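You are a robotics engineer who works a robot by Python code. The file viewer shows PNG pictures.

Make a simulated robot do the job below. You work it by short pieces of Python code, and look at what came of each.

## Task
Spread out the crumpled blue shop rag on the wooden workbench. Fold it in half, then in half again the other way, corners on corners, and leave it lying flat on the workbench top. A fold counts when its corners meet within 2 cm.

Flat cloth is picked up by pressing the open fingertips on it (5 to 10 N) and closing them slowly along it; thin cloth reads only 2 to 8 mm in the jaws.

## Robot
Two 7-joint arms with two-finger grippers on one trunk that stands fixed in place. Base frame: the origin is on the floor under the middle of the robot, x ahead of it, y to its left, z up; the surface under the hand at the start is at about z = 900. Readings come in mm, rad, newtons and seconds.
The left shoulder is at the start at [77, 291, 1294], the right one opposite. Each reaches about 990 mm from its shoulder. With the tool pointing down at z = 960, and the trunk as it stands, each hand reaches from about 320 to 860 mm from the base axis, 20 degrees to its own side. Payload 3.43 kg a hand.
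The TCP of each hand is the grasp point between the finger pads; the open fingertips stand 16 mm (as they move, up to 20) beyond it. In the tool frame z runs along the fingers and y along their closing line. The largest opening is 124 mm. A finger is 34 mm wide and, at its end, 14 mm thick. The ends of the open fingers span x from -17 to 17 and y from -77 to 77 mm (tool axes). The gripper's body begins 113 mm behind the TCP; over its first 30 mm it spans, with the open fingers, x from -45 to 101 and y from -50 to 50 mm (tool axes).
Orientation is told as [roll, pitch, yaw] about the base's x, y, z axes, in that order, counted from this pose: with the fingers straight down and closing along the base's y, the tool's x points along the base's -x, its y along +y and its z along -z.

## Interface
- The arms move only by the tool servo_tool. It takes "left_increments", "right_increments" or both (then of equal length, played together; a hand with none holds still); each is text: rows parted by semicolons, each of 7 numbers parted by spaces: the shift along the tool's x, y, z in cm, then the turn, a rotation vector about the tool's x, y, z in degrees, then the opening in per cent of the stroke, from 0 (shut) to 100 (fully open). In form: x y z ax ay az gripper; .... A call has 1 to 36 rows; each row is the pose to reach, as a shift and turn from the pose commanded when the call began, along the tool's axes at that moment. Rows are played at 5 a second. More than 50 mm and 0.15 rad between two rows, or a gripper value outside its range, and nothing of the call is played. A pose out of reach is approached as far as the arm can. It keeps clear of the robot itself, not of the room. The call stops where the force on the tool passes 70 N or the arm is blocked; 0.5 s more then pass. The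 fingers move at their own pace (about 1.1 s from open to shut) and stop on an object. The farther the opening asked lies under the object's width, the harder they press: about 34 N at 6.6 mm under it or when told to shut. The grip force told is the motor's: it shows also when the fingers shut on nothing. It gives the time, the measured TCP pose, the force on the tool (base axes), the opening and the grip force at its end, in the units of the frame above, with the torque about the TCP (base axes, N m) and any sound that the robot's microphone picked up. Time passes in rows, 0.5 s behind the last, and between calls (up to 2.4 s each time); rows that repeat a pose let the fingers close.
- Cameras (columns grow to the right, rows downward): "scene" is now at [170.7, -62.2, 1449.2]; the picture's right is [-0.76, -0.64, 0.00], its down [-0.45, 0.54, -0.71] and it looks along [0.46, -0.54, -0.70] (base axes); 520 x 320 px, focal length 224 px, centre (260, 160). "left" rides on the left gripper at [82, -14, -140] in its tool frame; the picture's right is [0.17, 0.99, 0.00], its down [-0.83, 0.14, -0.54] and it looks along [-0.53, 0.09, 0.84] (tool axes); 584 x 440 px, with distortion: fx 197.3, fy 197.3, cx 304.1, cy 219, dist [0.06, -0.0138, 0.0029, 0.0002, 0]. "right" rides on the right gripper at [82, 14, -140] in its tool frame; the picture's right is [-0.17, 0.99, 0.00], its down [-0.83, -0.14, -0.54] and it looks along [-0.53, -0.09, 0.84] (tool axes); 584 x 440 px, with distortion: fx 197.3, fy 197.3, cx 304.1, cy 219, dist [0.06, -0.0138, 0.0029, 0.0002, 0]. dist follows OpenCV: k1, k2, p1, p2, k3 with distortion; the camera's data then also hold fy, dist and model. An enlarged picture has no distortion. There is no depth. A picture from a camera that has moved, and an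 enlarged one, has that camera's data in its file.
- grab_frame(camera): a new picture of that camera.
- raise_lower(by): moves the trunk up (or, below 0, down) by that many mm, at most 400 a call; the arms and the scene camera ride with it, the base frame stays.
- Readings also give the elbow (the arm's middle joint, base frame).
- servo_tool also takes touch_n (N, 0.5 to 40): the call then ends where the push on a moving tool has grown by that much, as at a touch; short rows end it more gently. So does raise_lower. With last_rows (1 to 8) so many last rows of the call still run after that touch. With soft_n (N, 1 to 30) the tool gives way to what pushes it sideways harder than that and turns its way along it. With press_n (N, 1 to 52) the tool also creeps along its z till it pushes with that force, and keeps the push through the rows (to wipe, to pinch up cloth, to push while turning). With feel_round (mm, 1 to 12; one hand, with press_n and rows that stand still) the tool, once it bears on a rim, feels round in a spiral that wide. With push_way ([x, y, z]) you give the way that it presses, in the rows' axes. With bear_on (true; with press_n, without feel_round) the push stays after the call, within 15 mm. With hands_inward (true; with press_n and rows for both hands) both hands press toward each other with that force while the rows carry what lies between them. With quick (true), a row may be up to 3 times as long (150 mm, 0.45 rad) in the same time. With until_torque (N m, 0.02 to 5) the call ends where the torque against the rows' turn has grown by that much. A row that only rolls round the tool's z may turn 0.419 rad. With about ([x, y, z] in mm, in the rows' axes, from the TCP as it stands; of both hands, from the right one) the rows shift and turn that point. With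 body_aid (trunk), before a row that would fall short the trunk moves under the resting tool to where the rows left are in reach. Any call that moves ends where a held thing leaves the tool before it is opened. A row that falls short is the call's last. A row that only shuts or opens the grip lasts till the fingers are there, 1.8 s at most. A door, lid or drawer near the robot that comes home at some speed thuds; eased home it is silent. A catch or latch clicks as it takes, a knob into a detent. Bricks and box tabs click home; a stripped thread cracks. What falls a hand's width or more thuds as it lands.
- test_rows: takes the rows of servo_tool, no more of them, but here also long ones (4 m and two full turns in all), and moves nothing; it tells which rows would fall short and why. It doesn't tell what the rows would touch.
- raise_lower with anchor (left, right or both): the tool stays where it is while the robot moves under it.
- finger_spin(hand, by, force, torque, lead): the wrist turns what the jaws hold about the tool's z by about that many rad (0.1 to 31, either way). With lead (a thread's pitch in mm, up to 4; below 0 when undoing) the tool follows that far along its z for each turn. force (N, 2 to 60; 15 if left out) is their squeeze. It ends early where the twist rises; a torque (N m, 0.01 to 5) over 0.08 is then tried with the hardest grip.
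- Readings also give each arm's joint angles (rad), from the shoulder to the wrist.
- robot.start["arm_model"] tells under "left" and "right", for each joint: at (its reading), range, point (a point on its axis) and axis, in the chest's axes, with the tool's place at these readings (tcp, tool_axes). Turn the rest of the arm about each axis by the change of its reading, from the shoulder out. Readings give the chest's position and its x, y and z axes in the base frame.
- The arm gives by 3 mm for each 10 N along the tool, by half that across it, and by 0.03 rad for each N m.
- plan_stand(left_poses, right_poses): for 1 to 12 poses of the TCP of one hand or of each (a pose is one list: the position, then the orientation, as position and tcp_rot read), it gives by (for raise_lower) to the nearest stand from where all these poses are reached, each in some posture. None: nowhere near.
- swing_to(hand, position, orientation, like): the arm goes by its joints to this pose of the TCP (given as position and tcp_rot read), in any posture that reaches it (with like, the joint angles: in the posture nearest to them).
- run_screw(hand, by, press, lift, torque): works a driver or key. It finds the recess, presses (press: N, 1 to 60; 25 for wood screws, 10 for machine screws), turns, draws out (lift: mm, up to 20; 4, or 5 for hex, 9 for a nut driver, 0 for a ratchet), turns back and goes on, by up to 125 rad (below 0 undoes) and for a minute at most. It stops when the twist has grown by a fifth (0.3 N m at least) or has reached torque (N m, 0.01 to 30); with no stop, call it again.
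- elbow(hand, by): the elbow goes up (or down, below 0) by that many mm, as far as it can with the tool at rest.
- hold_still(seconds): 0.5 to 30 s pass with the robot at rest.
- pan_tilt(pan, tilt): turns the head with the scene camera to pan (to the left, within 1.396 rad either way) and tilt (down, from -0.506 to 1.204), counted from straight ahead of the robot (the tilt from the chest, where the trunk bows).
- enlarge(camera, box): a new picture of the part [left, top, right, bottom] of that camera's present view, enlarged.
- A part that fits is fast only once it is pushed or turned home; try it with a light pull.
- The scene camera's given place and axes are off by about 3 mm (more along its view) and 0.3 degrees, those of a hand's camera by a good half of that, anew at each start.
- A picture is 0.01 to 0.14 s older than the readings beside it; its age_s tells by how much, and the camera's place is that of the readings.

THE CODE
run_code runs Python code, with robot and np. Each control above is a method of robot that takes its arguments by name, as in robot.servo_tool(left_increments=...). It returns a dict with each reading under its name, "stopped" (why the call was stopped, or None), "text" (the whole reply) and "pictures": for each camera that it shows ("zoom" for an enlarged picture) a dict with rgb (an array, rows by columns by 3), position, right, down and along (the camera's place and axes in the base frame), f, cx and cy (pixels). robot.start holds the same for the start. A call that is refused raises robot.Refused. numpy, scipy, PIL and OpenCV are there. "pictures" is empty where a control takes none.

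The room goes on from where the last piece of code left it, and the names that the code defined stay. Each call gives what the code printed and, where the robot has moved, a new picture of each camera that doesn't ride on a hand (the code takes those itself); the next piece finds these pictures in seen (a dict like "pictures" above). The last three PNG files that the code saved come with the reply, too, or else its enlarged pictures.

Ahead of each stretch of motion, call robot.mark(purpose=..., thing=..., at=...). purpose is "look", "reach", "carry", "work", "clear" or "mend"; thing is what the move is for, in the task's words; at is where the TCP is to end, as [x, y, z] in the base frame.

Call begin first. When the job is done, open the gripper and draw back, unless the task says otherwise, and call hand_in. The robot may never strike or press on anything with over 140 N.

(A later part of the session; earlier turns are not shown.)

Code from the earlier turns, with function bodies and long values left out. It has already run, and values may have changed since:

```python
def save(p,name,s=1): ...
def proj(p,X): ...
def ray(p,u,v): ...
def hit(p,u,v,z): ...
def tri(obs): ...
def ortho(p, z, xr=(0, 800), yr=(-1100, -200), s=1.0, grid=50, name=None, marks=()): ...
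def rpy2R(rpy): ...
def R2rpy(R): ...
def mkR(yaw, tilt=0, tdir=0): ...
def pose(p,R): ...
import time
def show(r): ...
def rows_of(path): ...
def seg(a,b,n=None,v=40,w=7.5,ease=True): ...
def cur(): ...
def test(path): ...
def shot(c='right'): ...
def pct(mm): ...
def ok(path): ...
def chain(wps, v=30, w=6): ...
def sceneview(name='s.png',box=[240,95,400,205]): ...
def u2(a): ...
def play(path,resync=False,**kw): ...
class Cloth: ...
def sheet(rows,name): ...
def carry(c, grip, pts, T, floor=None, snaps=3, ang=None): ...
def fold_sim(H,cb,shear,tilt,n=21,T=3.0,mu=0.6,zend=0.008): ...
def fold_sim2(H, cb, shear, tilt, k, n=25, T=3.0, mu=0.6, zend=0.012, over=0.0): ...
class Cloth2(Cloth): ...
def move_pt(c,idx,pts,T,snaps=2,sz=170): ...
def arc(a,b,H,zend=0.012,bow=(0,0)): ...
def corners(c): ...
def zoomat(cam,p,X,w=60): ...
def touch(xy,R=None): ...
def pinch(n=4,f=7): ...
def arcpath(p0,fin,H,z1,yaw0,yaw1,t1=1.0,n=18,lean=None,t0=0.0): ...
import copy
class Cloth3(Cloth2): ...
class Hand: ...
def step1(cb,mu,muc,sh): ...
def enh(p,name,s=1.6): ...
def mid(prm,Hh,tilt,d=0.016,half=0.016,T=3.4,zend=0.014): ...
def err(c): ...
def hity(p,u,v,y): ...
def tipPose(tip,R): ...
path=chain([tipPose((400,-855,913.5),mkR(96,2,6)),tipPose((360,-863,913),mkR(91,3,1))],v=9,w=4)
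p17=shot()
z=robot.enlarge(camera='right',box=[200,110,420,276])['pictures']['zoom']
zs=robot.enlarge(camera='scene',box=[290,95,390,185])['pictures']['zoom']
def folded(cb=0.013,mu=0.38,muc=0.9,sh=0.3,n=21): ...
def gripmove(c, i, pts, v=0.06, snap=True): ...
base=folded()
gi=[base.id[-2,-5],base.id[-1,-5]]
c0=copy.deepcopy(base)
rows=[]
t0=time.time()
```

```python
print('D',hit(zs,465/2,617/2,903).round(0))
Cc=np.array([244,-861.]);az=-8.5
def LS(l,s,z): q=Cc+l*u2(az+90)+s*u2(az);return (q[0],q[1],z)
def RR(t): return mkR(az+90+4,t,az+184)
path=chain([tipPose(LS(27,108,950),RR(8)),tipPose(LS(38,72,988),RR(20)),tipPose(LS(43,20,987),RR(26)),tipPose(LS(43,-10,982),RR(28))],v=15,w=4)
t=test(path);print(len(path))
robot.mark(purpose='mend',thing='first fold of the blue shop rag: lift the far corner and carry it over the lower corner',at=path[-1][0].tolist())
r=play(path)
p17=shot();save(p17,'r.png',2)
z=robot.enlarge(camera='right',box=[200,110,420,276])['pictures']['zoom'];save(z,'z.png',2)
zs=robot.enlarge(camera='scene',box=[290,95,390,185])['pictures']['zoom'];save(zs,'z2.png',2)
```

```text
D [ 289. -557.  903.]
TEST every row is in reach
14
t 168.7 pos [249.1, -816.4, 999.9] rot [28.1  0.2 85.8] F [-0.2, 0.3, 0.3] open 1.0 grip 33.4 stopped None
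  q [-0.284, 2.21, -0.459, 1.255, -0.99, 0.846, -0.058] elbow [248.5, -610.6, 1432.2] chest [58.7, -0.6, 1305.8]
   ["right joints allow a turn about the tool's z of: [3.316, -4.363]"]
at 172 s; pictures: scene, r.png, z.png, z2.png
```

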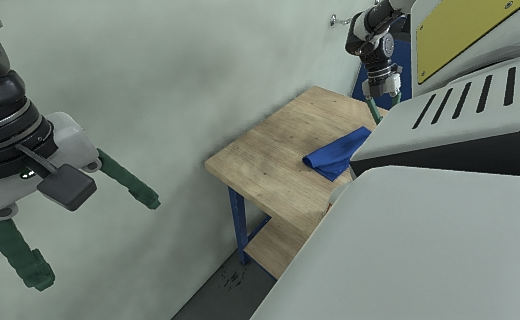

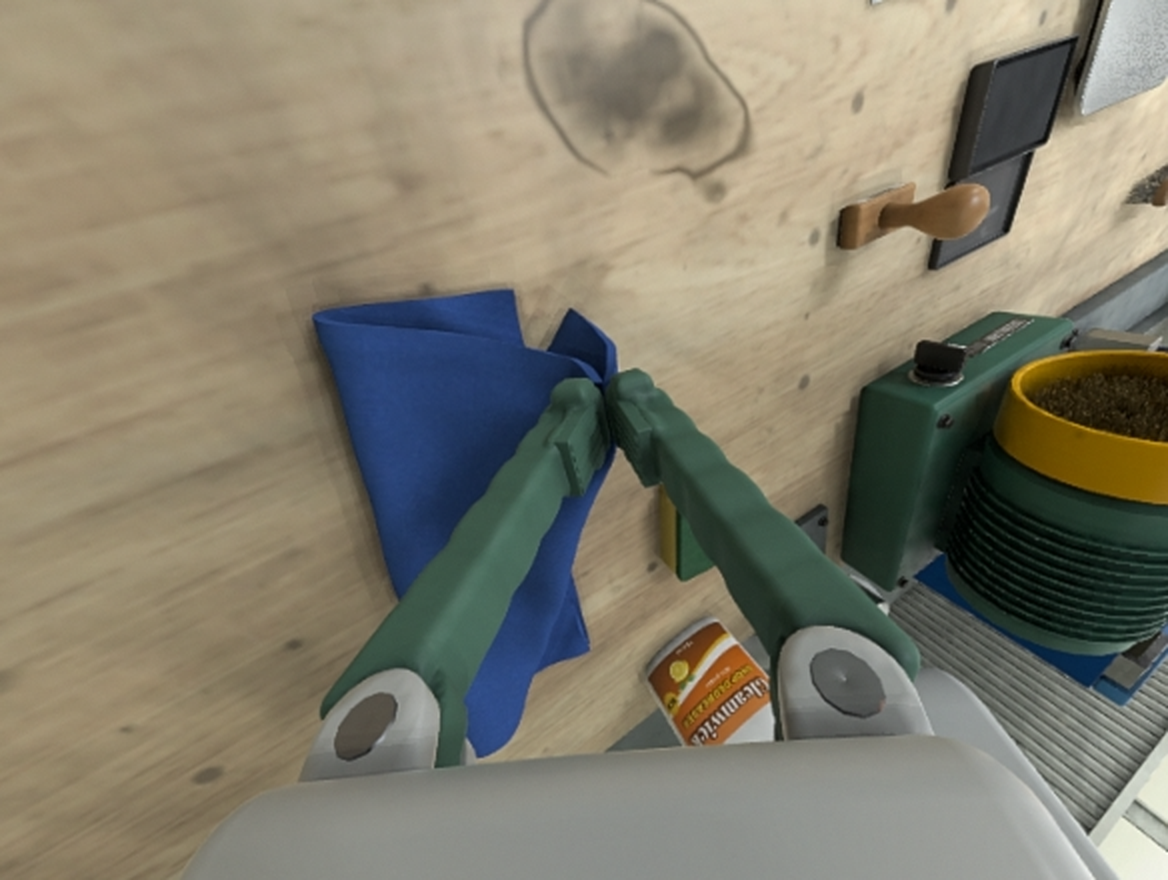

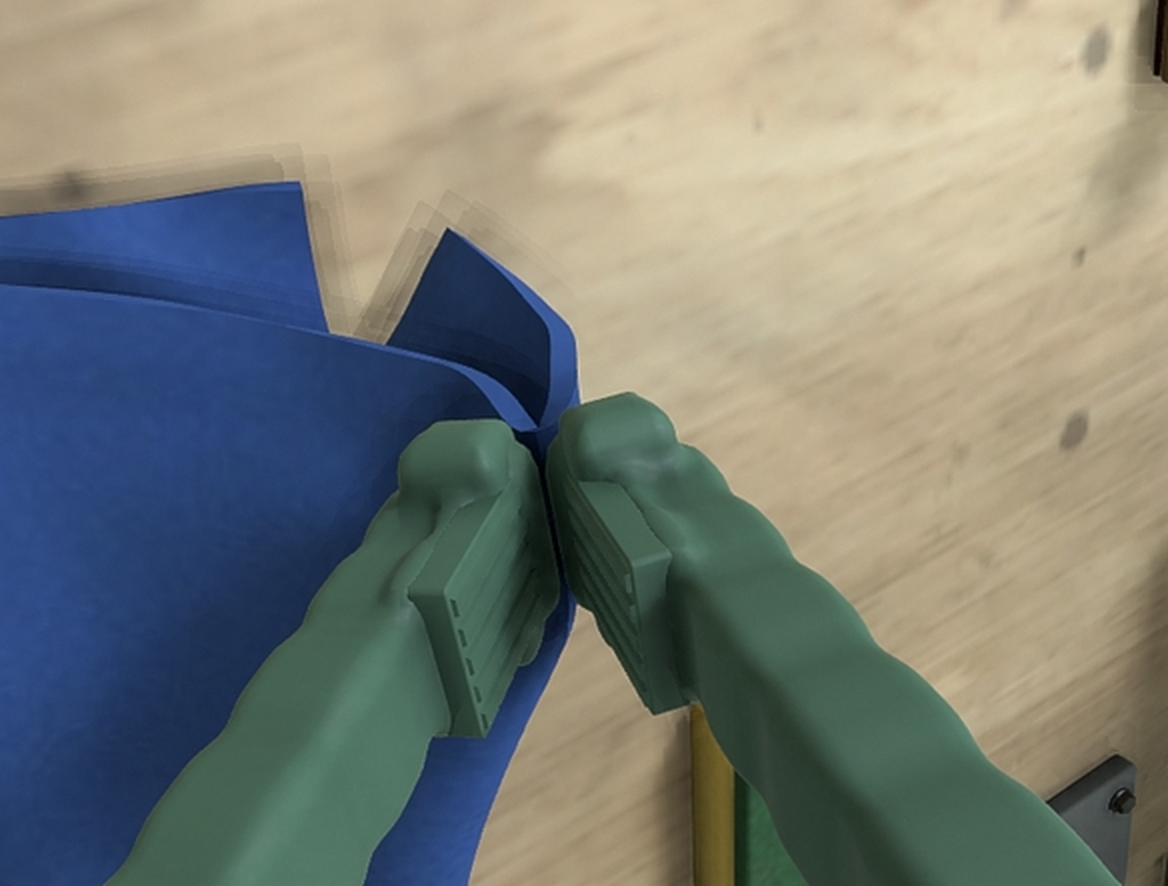

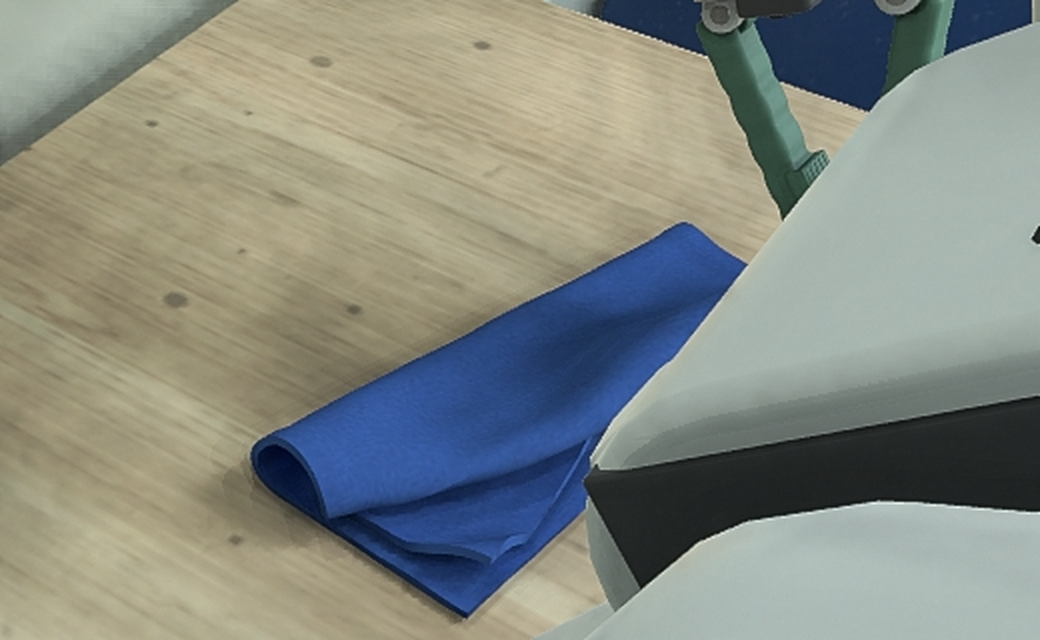

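```python
for zz in [904,910,920]: print(zz,hit(z,448/2,230/2,zz).round(0))
print('C',hit(z,300/2,183/2,905).round(0),'fold',hit(p17,314/2,318/2,912).round(0))
print('D',hit(zs,465/2,617/2,903).round(0),'loop',hit(zs,252/2,458/2,915).round(0))
ortho(p17,905,name='o1.png',xr=(170,470),yr=(-950,-520),s=2.4,grid=50)
```

```text
904 [ 218. -842.  904.]
910 [ 220. -844.  910.]
920 [ 224. -847.  920.]
C [ 246. -862.  905.] fold [ 334. -879.  912.]
D [ 289. -556.  903.] loop [ 410. -570.  915.]
at 172 s; pictures: o1.png
```

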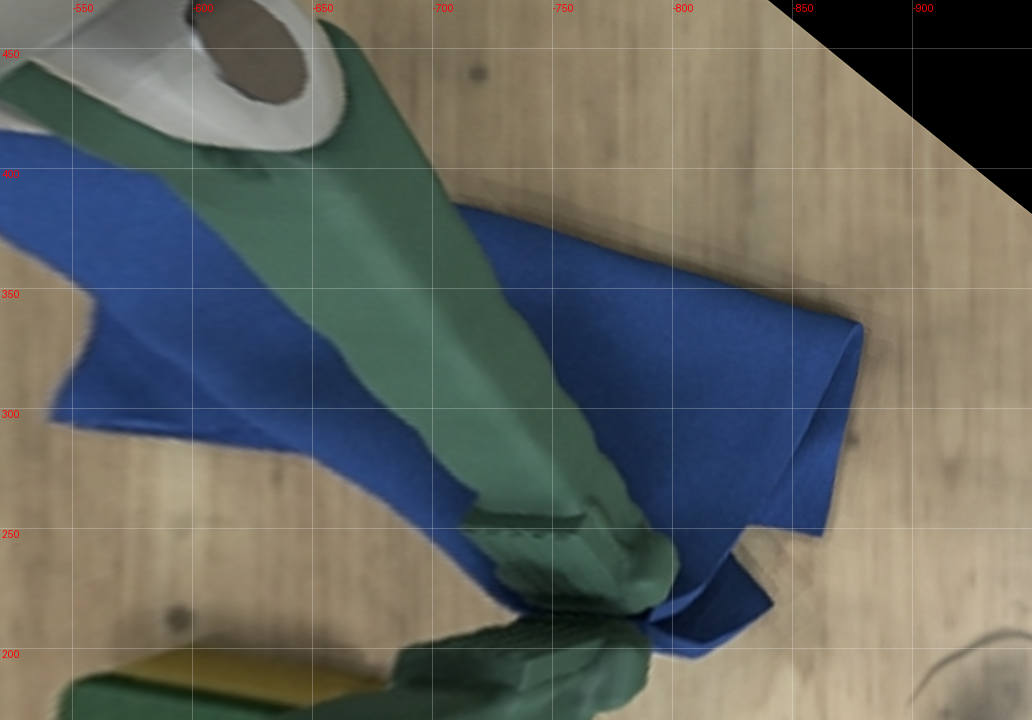

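```python
Cc=np.array([246,-862.])
path=chain([tipPose(LS(38,8,969),RR(27)),tipPose(LS(30,27,956),RR(24)),tipPose(LS(21,49,938),RR(17)),tipPose(LS(15,62,923),RR(8))],v=10,w=4)
t=test(path);print(len(path))
robot.mark(purpose='work',thing='first fold of the blue shop rag: far right corner onto near right corner',at=path[-1][0].tolist())
r=play(path)
p17=shot()
z=robot.enlarge(camera='right',box=[200,110,420,276])['pictures']['zoom'];save(z,'z.png',2)
zs=robot.enlarge(camera='scene',box=[290,95,390,185])['pictures']['zoom'];save(zs,'z2.png',2)
ortho(p17,906,name='o1.png',xr=(170,470),yr=(-950,-520),s=2.4,grid=50)
```

```text
TEST every row is in reach
12
t 178.0 pos [312.1, -857.0, 942.6] rot [ 7.9  0.1 85.6] F [0.0, 0.5, 0.7] open 0.2 grip 31.8 stopped None
  q [-0.182, 2.004, -0.354, 1.15, -0.82, 0.696, -0.021] elbow [192.0, -645.2, 1397.0] chest [59.0, -0.5, 1305.8]
   ["right joints allow a turn about the tool's z of: [3.491, -4.538]"]
at 181 s; pictures: scene, z.png, z2.png, o1.png
```

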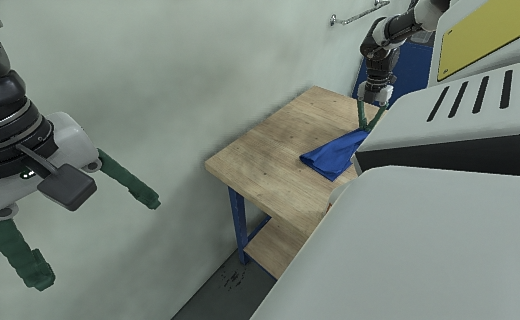

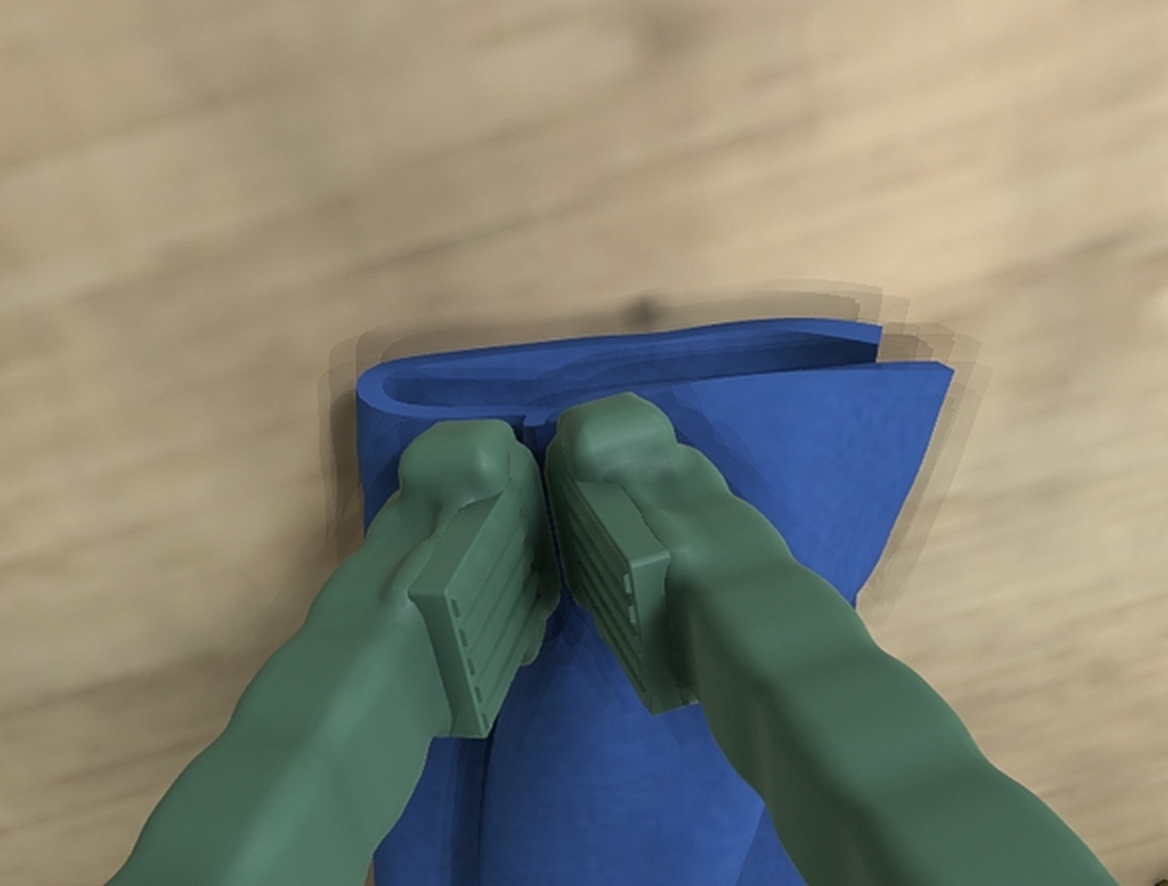

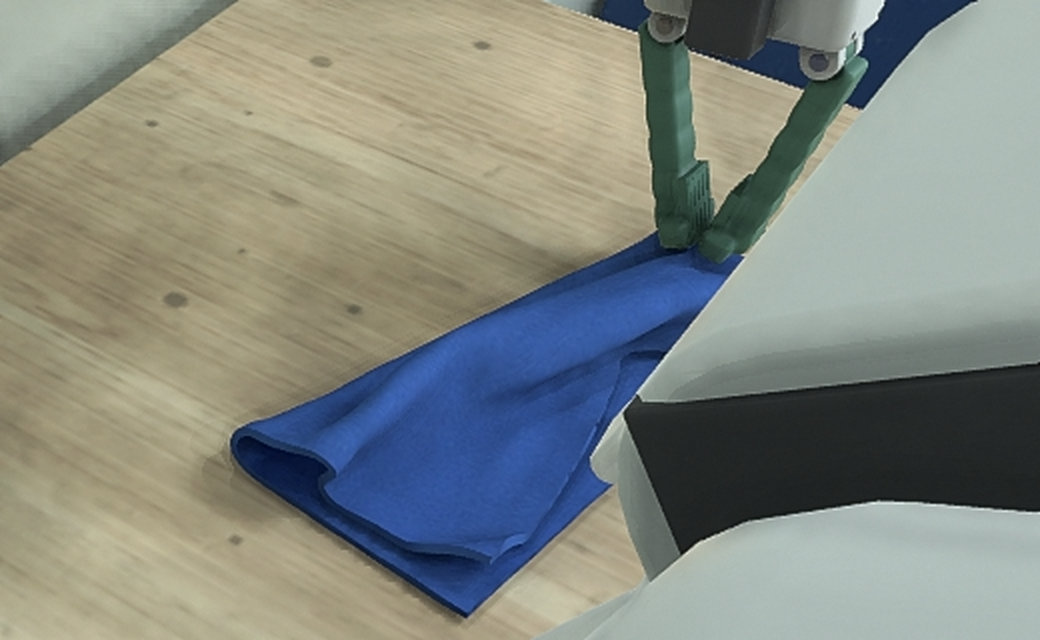

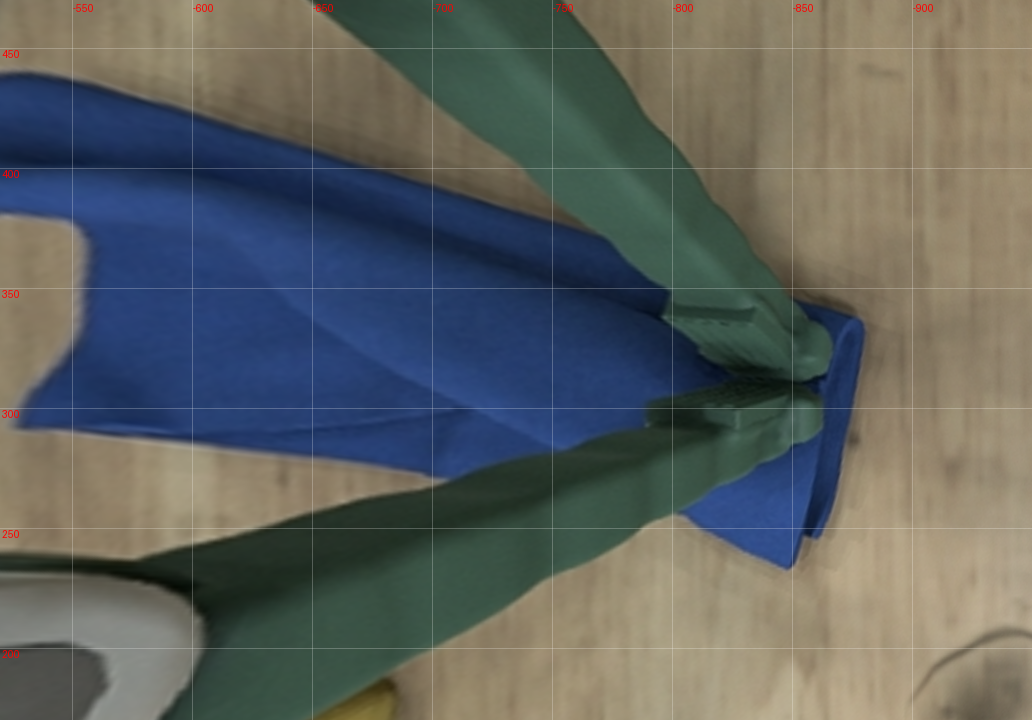

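```python
z=robot.enlarge(camera='right',box=[260,160,360,235])['pictures']['zoom'];enh(z,'z.png',2)
zs=robot.enlarge(camera='scene',box=[335,115,380,150])['pictures']['zoom'];enh(zs,'z2.png',2)
enh(shot(),'z3.png',2)
```

```text
at 185 s; pictures: z.png, z2.png, z3.png
```

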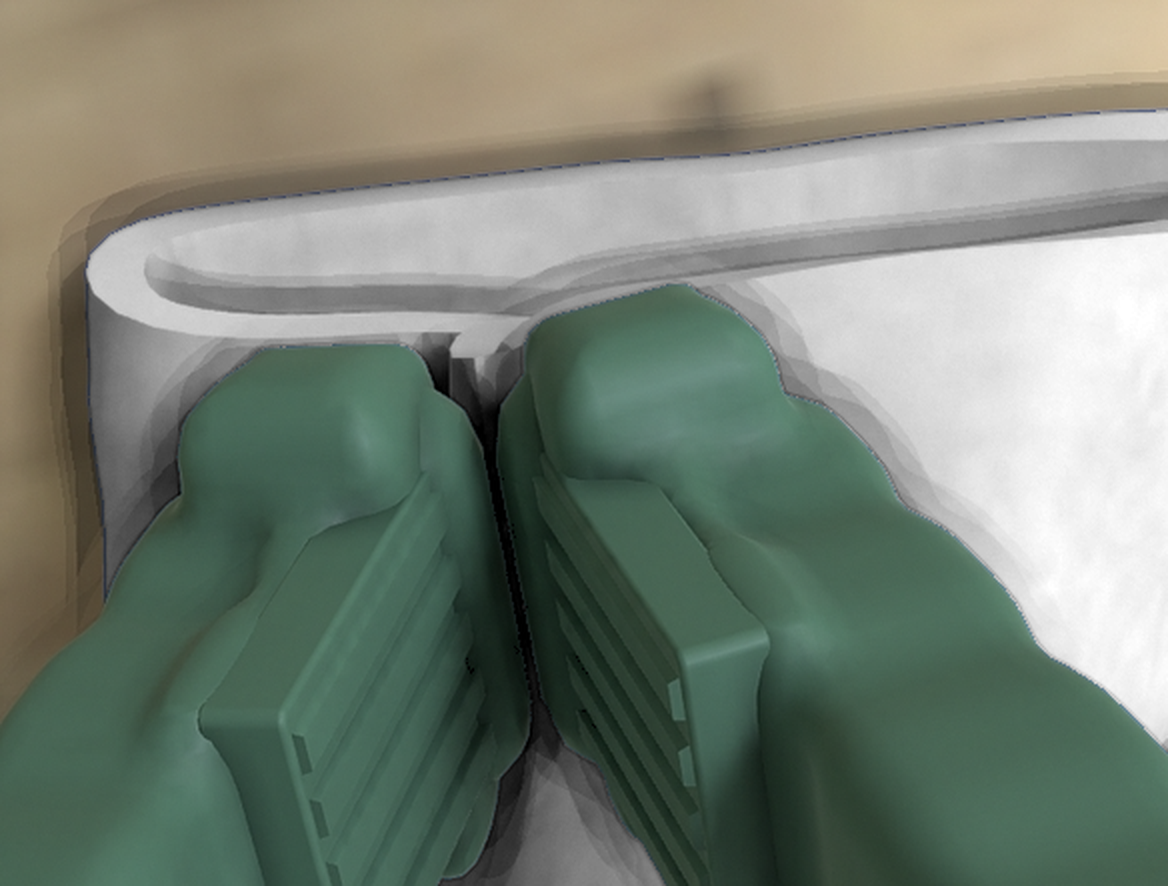

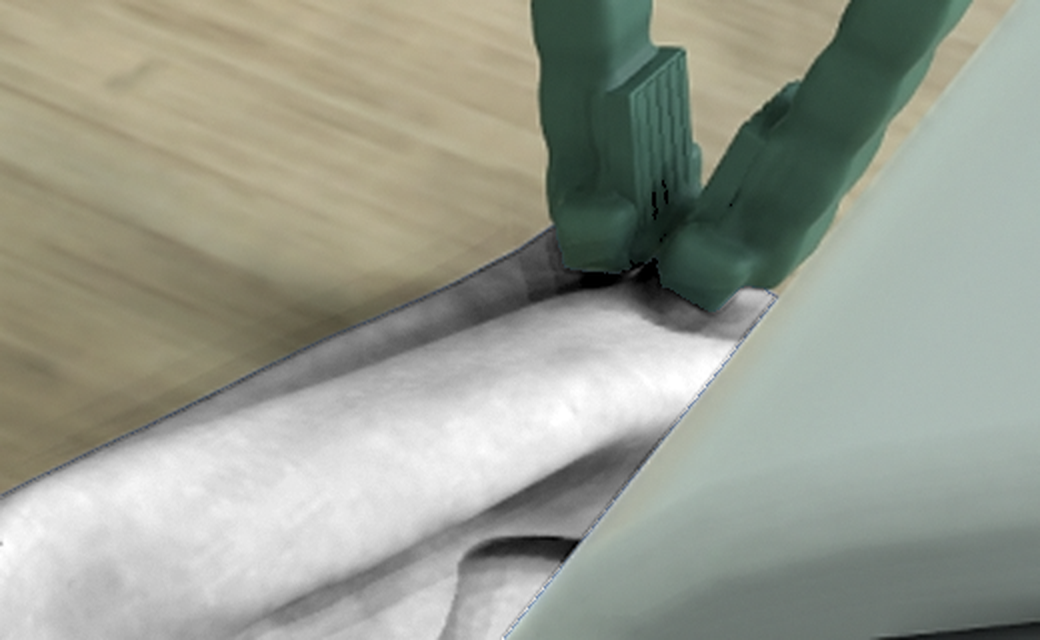

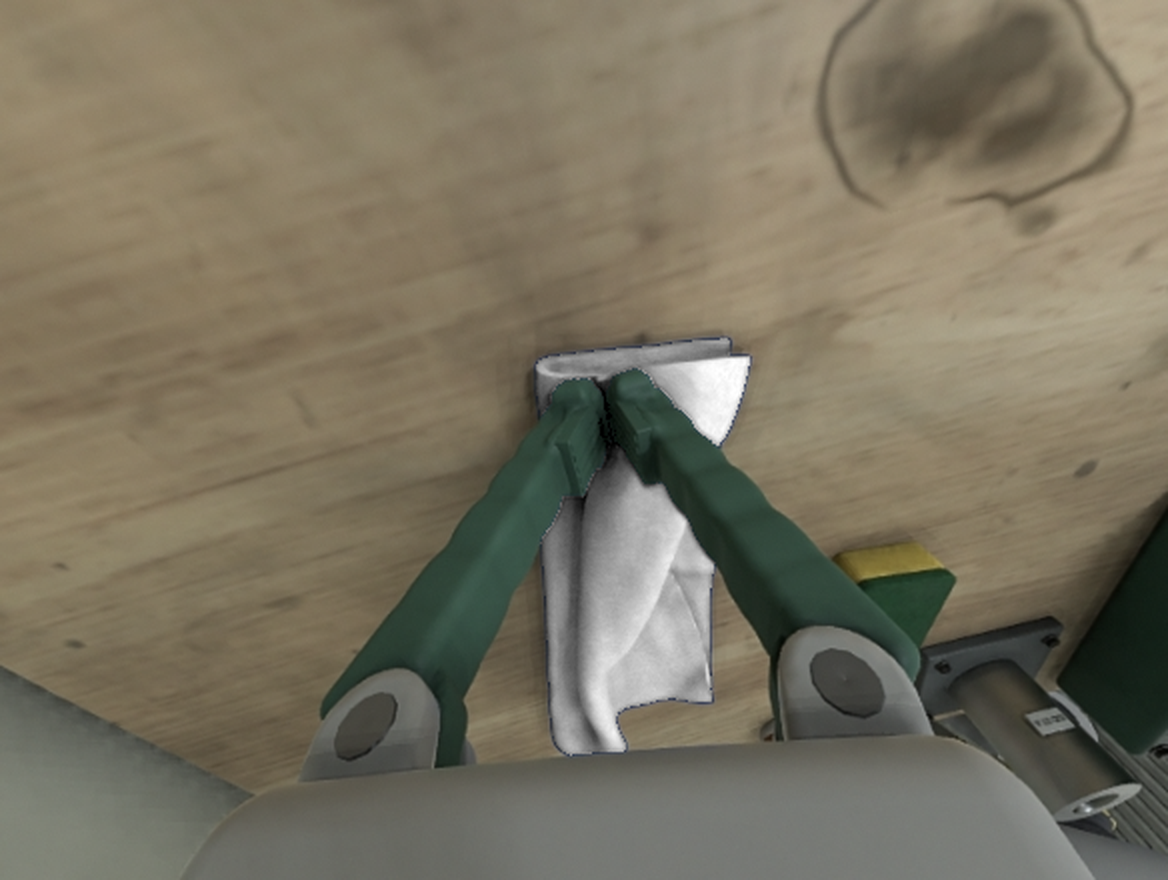

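```python
path=chain([tipPose(LS(10,40,924),RR(8)),tipPose(LS(6,20,922),RR(8))],v=7,w=4)
robot.mark(purpose='mend',thing='blue shop rag: push the upper far corner out onto bare wood',at=path[-1][0].tolist())
r=play(path)
p17=shot()
z=robot.enlarge(camera='right',box=[200,110,420,276])['pictures']['zoom'];save(z,'z.png',2)
zs=robot.enlarge(camera='scene',box=[290,95,390,185])['pictures']['zoom'];save(zs,'z2.png',2)
ortho(p17,906,name='o1.png',xr=(150,450),yr=(-950,-520),s=2.4,grid=50)
```

```text
t 187.9 pos [268.6, -857.7, 940.7] rot [ 7.9  0.1 85.6] F [0.5, 0.5, -0.3] open 0.2 grip 32.0 stopped None
  q [0.051, 1.962, -0.55, 1.232, -0.836, 0.627, -0.072] elbow [156.3, -652.3, 1404.4] chest [58.9, -0.6, 1305.8]
   ["right joints allow a turn about the tool's z of: [3.491, -4.363]"]
at 190 s; pictures: scene, z.png, z2.png, o1.png
```

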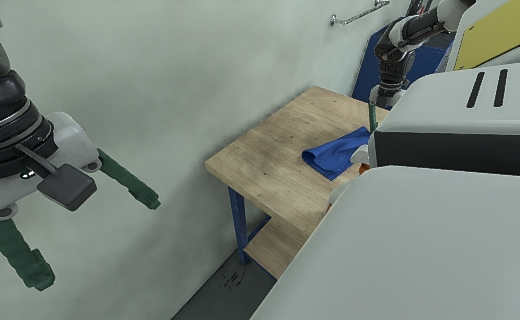

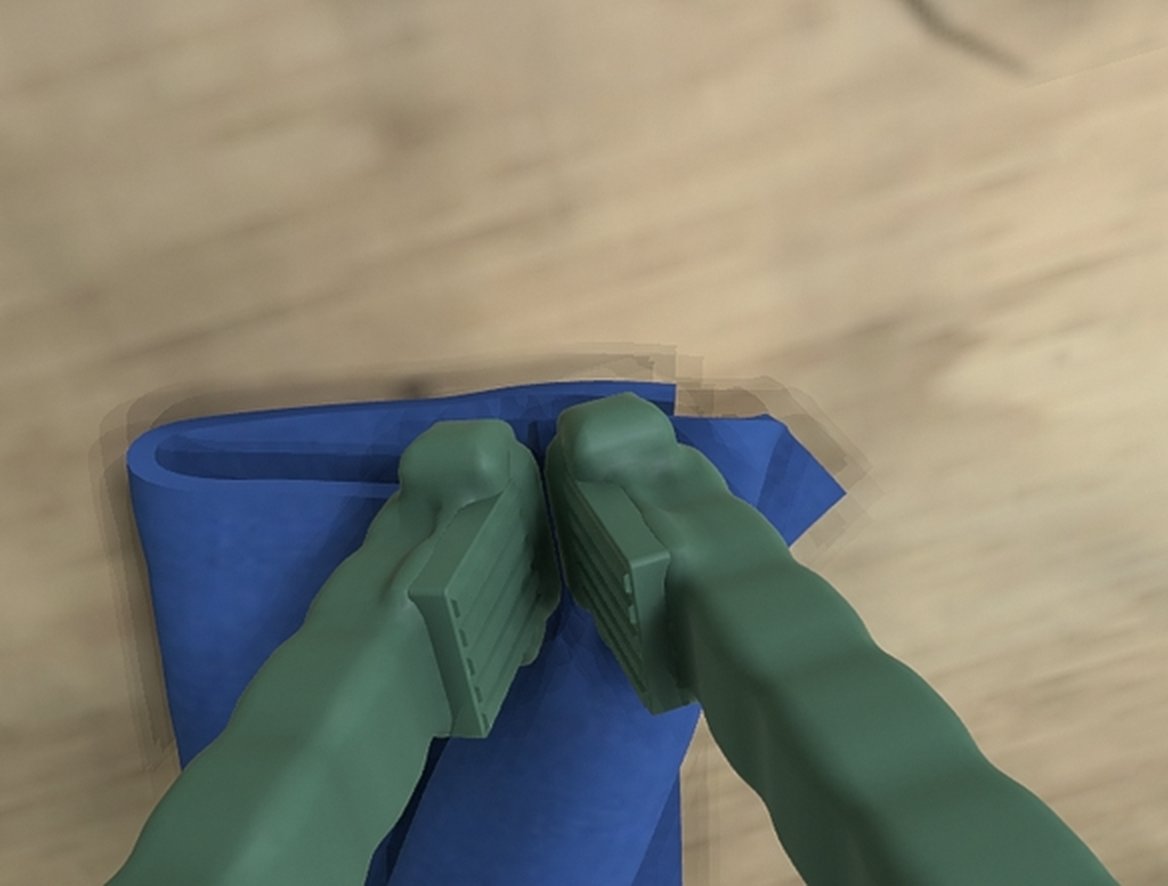

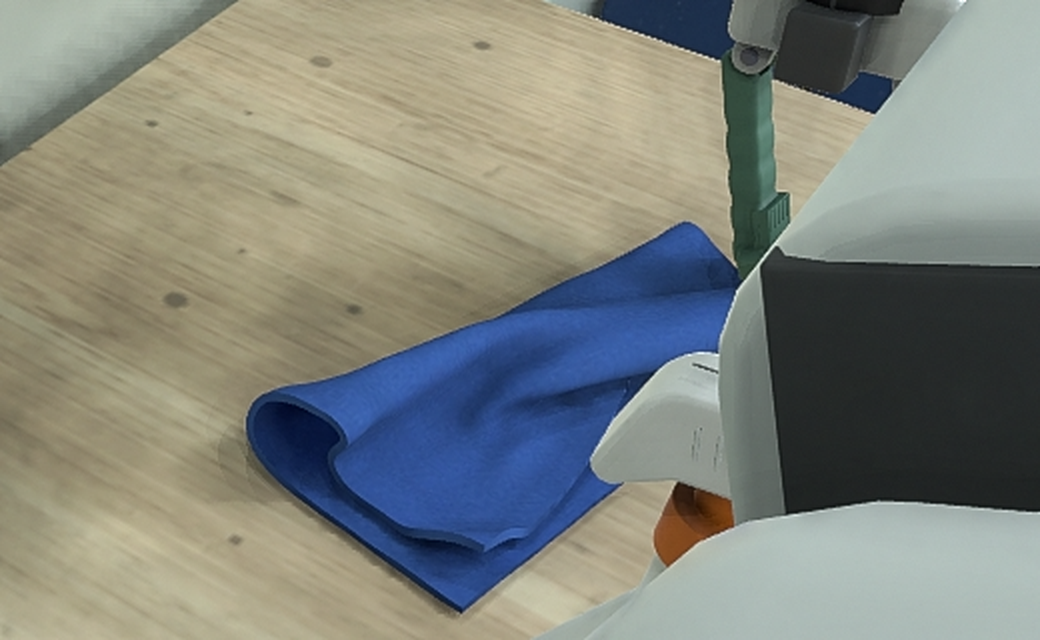

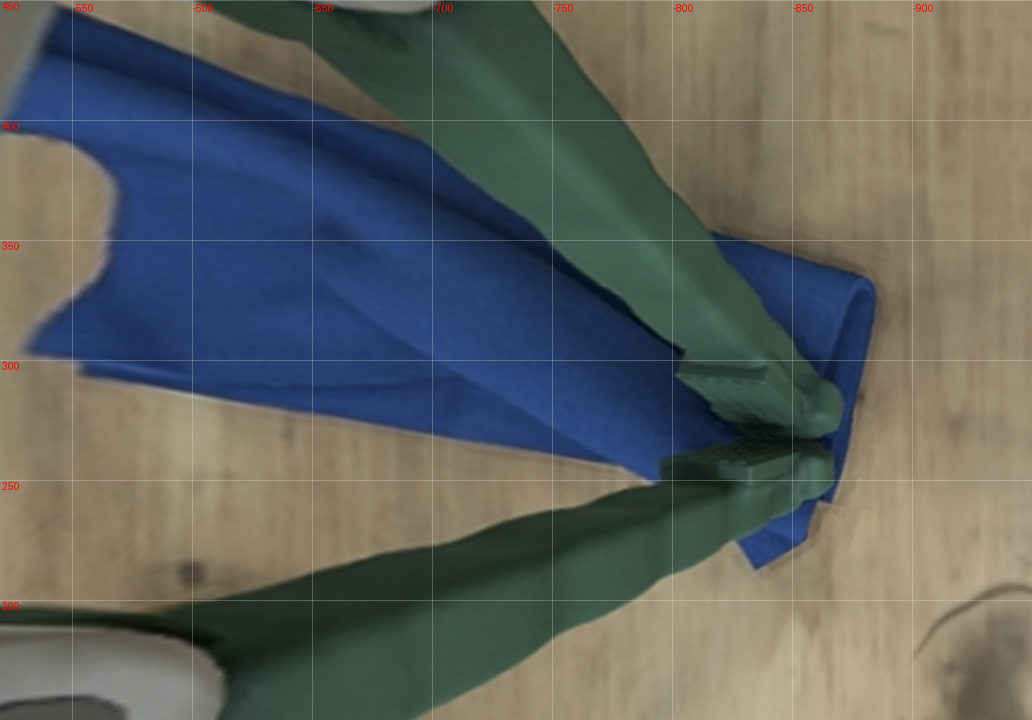

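```python
p,R,g=cur()
robot.mark(purpose='clear',thing='blue shop rag',at=[245,-835,990])
path=[(p+[0,0,2],R,pct(14))]+chain([(p+[-3,3,22],R,pct(26)),((243,-833,990),mkR(82),pct(28))],v=22)[1:]
path=[(a,b,max(c,pct(14))) for a,b,c in path]
r=play(path)
p18=shot()
z=robot.enlarge(camera='right',box=[200,110,420,276])['pictures']['zoom'];save(z,'z.png',2)
enh(p18,'z3.png',2)
ortho(p18,906,name='o1.png',xr=(150,450),yr=(-950,-520),s=2.4,grid=50)
```

```text
t 192.2 pos [241.9, -831.3, 990.7] rot [ 0.   0.1 82. ] F [-0.3, -0.3, 0.4] open 27.9 grip 0.1 stopped None
  q [0.543, 2.105, -0.986, 1.534, -0.672, 0.559, 0.075] elbow [81.1, -636.3, 1472.1] chest [58.7, -0.4, 1305.7]
   ["right joints allow a turn about the tool's z of: [3.316, -4.189]"]
at 192 s; pictures: scene, z.png, z3.png, o1.png
```

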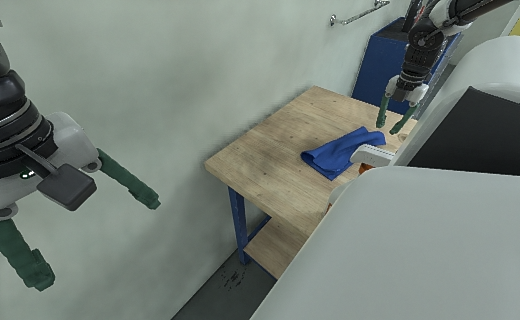

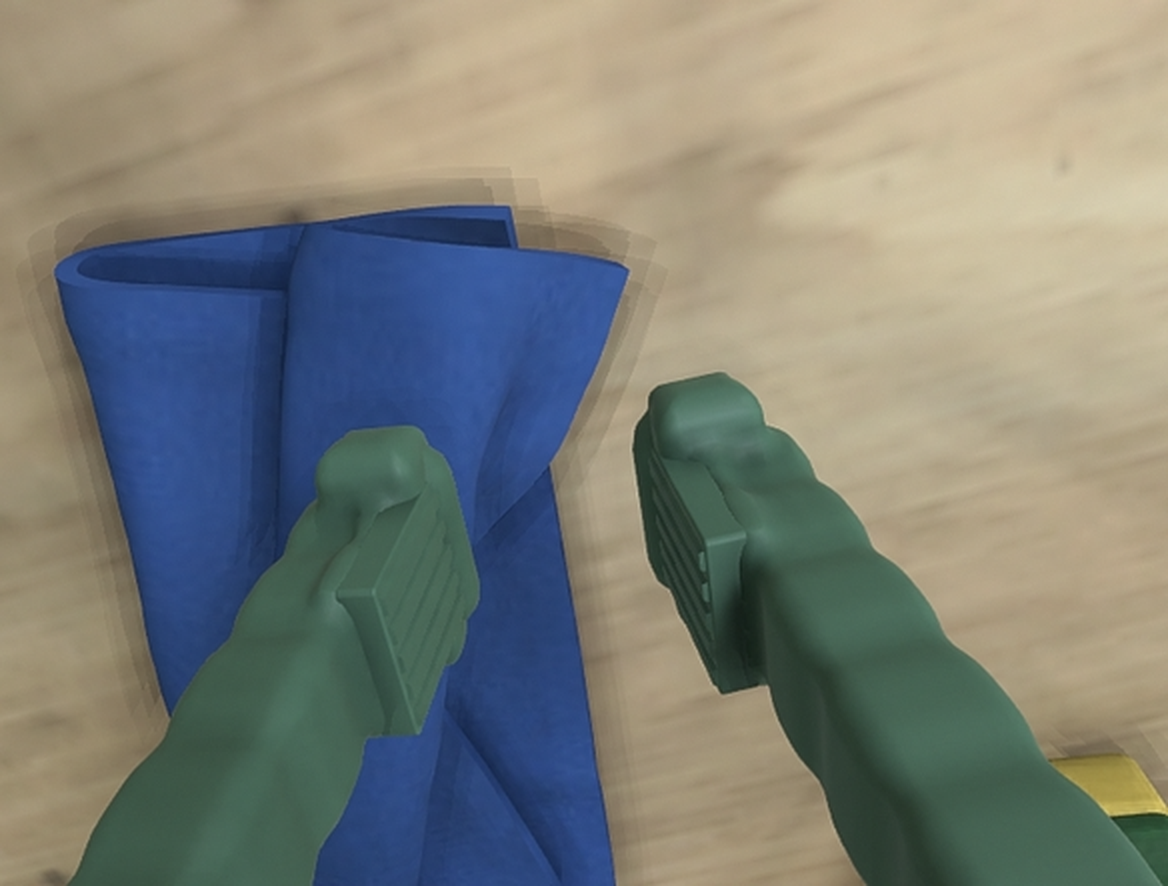

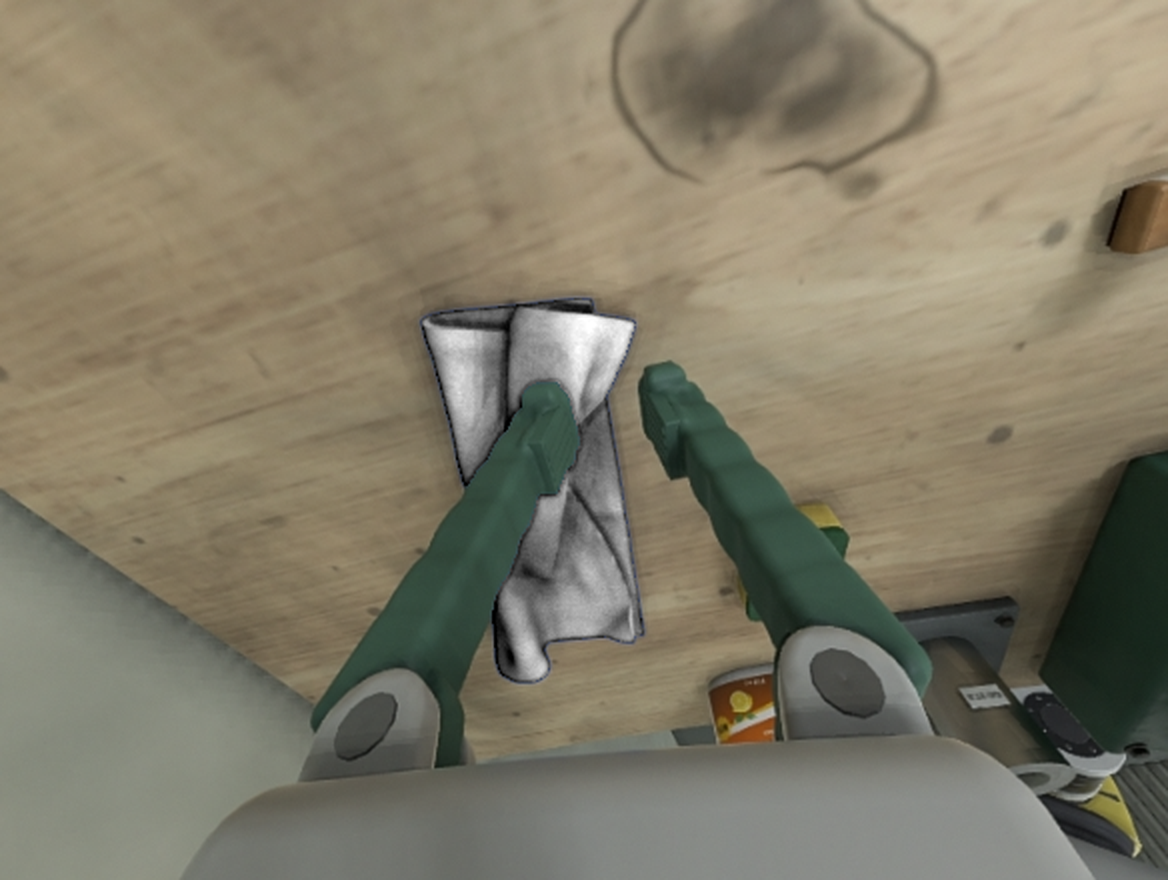

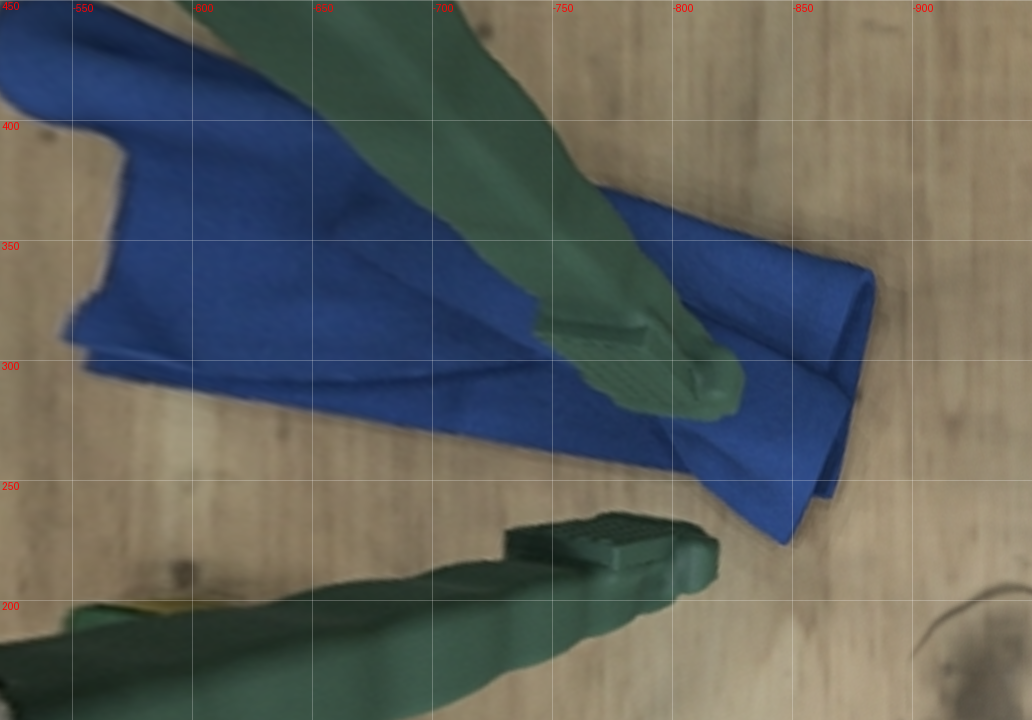

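```python
zs=robot.enlarge(camera='scene',box=[345,118,400,160])['pictures']['zoom'];save(zs,'z2.png',2)
z=robot.enlarge(camera='right',box=[240,135,340,235])['pictures']['zoom'];enh(z,'z.png',2)
zs2=robot.enlarge(camera='scene',box=[290,110,400,190])['pictures']['zoom'];save(zs2,'z3.png',2)
```

```text
at 192 s; pictures: z2.png, z.png, z3.png
```

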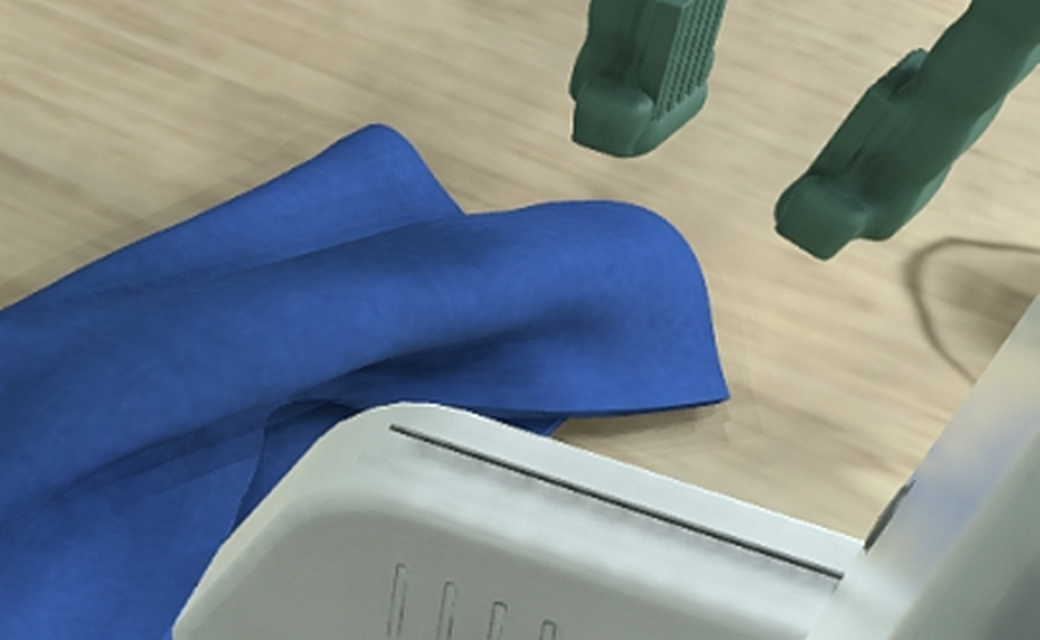

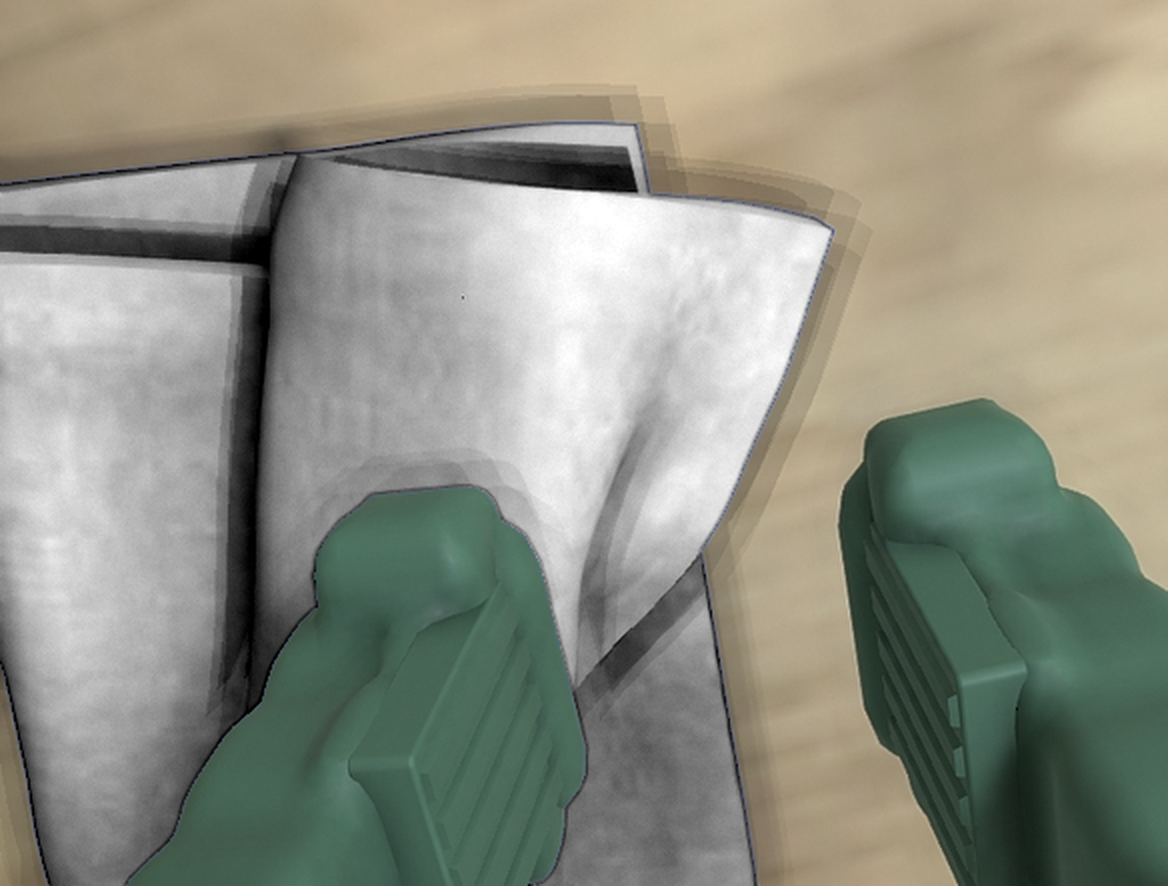

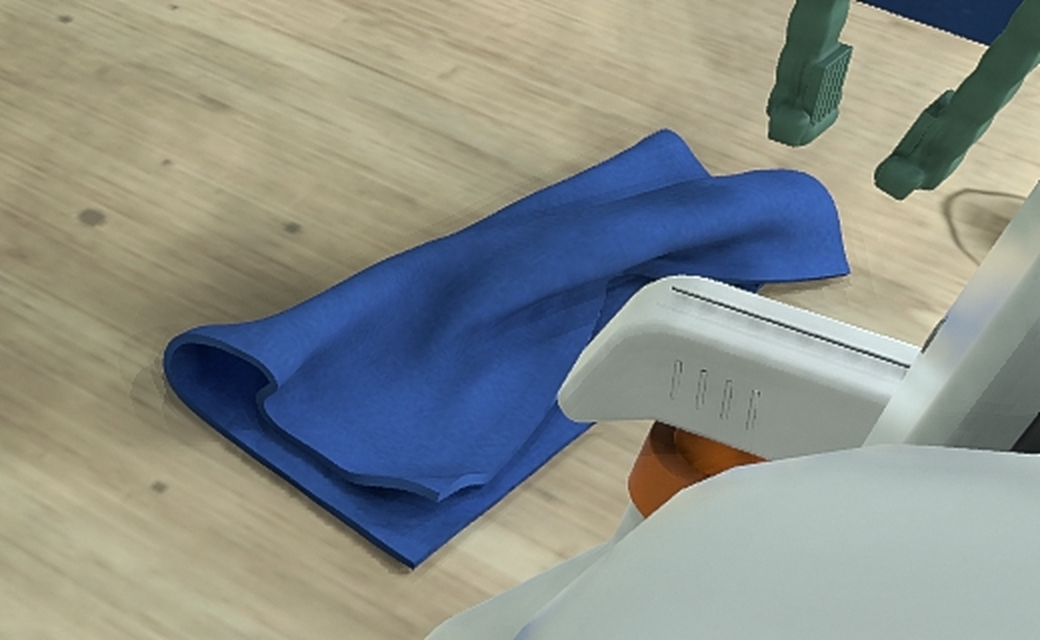

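```python
def curve_tri(p,pts,q,poly):
    # for points of a curve in p, the depth at which they fall on the polyline in q
    poly=np.array(poly,float)/2;dense=np.vstack([np.linspace(a,b,60) for a,b in zip(poly[:-1],poly[1:])]);out=[]
    for u,v in pts:
        zz=np.arange(898,965,0.5);X=np.array([hit(p,u/2,v/2,h) for h in zz]);uv=proj(q,X)
        dd=np.min(np.linalg.norm(uv[:,None]-dense[None],axis=2),1);k=dd.argmin();out.append(list(X[k].round(0))+[round(dd[k],1)])
    return np.array(out)
print(tri([(zs,728/2,400/2),(z,832/2,230/2)]))
print(curve_tri(z,[(800,215),(750,203),(700,197),(650,193),(580,190),(500,184),(420,174),(340,160),(300,155)],zs,[(728,400),(715,345),(703,275),(685,235),(655,210),(615,201),(570,202),(520,210),(465,215)]))
print(curve_tri(z,[(815,280),(790,360),(760,440),(730,510),(700,557),(650,610),(590,675)],zs,[(728,400),(650,410),(560,414),(480,410),(400,400),(310,400)]))
print('C',hit(z,637/2,125/2,904).round(0),'edge',hit(z,705/2,560/2,904).round(0),hit(z,752/2,880/2,904).round(0))
print('D',hit(zs2,413/2,567/2,903).round(0),'A',tri([(zs2,439/2,498/2),(p18,628/2,642/2)]))
```

```text
(array([ 220.89951636, -846.28946078,  906.34769027]), [array([-2.9, -1.2]), array([ 5.1, -1.9])])
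[[ 2.25e+02 -8.51e+02  9.12e+02  1.00e-01]
 [ 2.31e+02 -8.55e+02  9.17e+02  3.00e-01]
 [ 2.36e+02 -8.59e+02  9.23e+02  3.00e-01]
 [ 2.40e+02 -8.63e+02  9.28e+02  2.00e-01]
 [ 2.47e+02 -8.67e+02  9.32e+02  4.00e-01]
 [ 2.55e+02 -8.70e+02  9.32e+02  2.00e-01]
 [ 2.64e+02 -8.73e+02  9.29e+02  1.00e-01]
 [ 2.74e+02 -8.76e+02  9.22e+02  2.00e-01]
 [ 2.79e+02 -8.77e+02  9.18e+02  4.00e-01]]
[[ 2.26e+02 -8.40e+02  9.05e+02  2.00e-01]
 [ 2.32e+02 -8.31e+02  9.06e+02  5.00e-01]
 [ 2.39e+02 -8.22e+02  9.08e+02  4.00e-01]
 [ 2.46e+02 -8.14e+02  9.08e+02  5.00e-01]
 [ 2.52e+02 -8.09e+02  9.09e+02  2.00e-01]
 [ 2.61e+02 -8.03e+02  9.08e+02  2.00e-01]
 [ 2.73e+02 -7.95e+02  9.09e+02  4.00e-01]]
C [ 242. -865.  904.] edge [ 252. -806.  904.] [ 262. -749.  904.]
D [ 292. -558.  903.] A (array([ 300.34269852, -579.44679524,  924.28676583]), [array([-4.3, -3.9]), array([ 2.3, -1. ])])
at 192 s; pictures: none, as the robot has not moved
```

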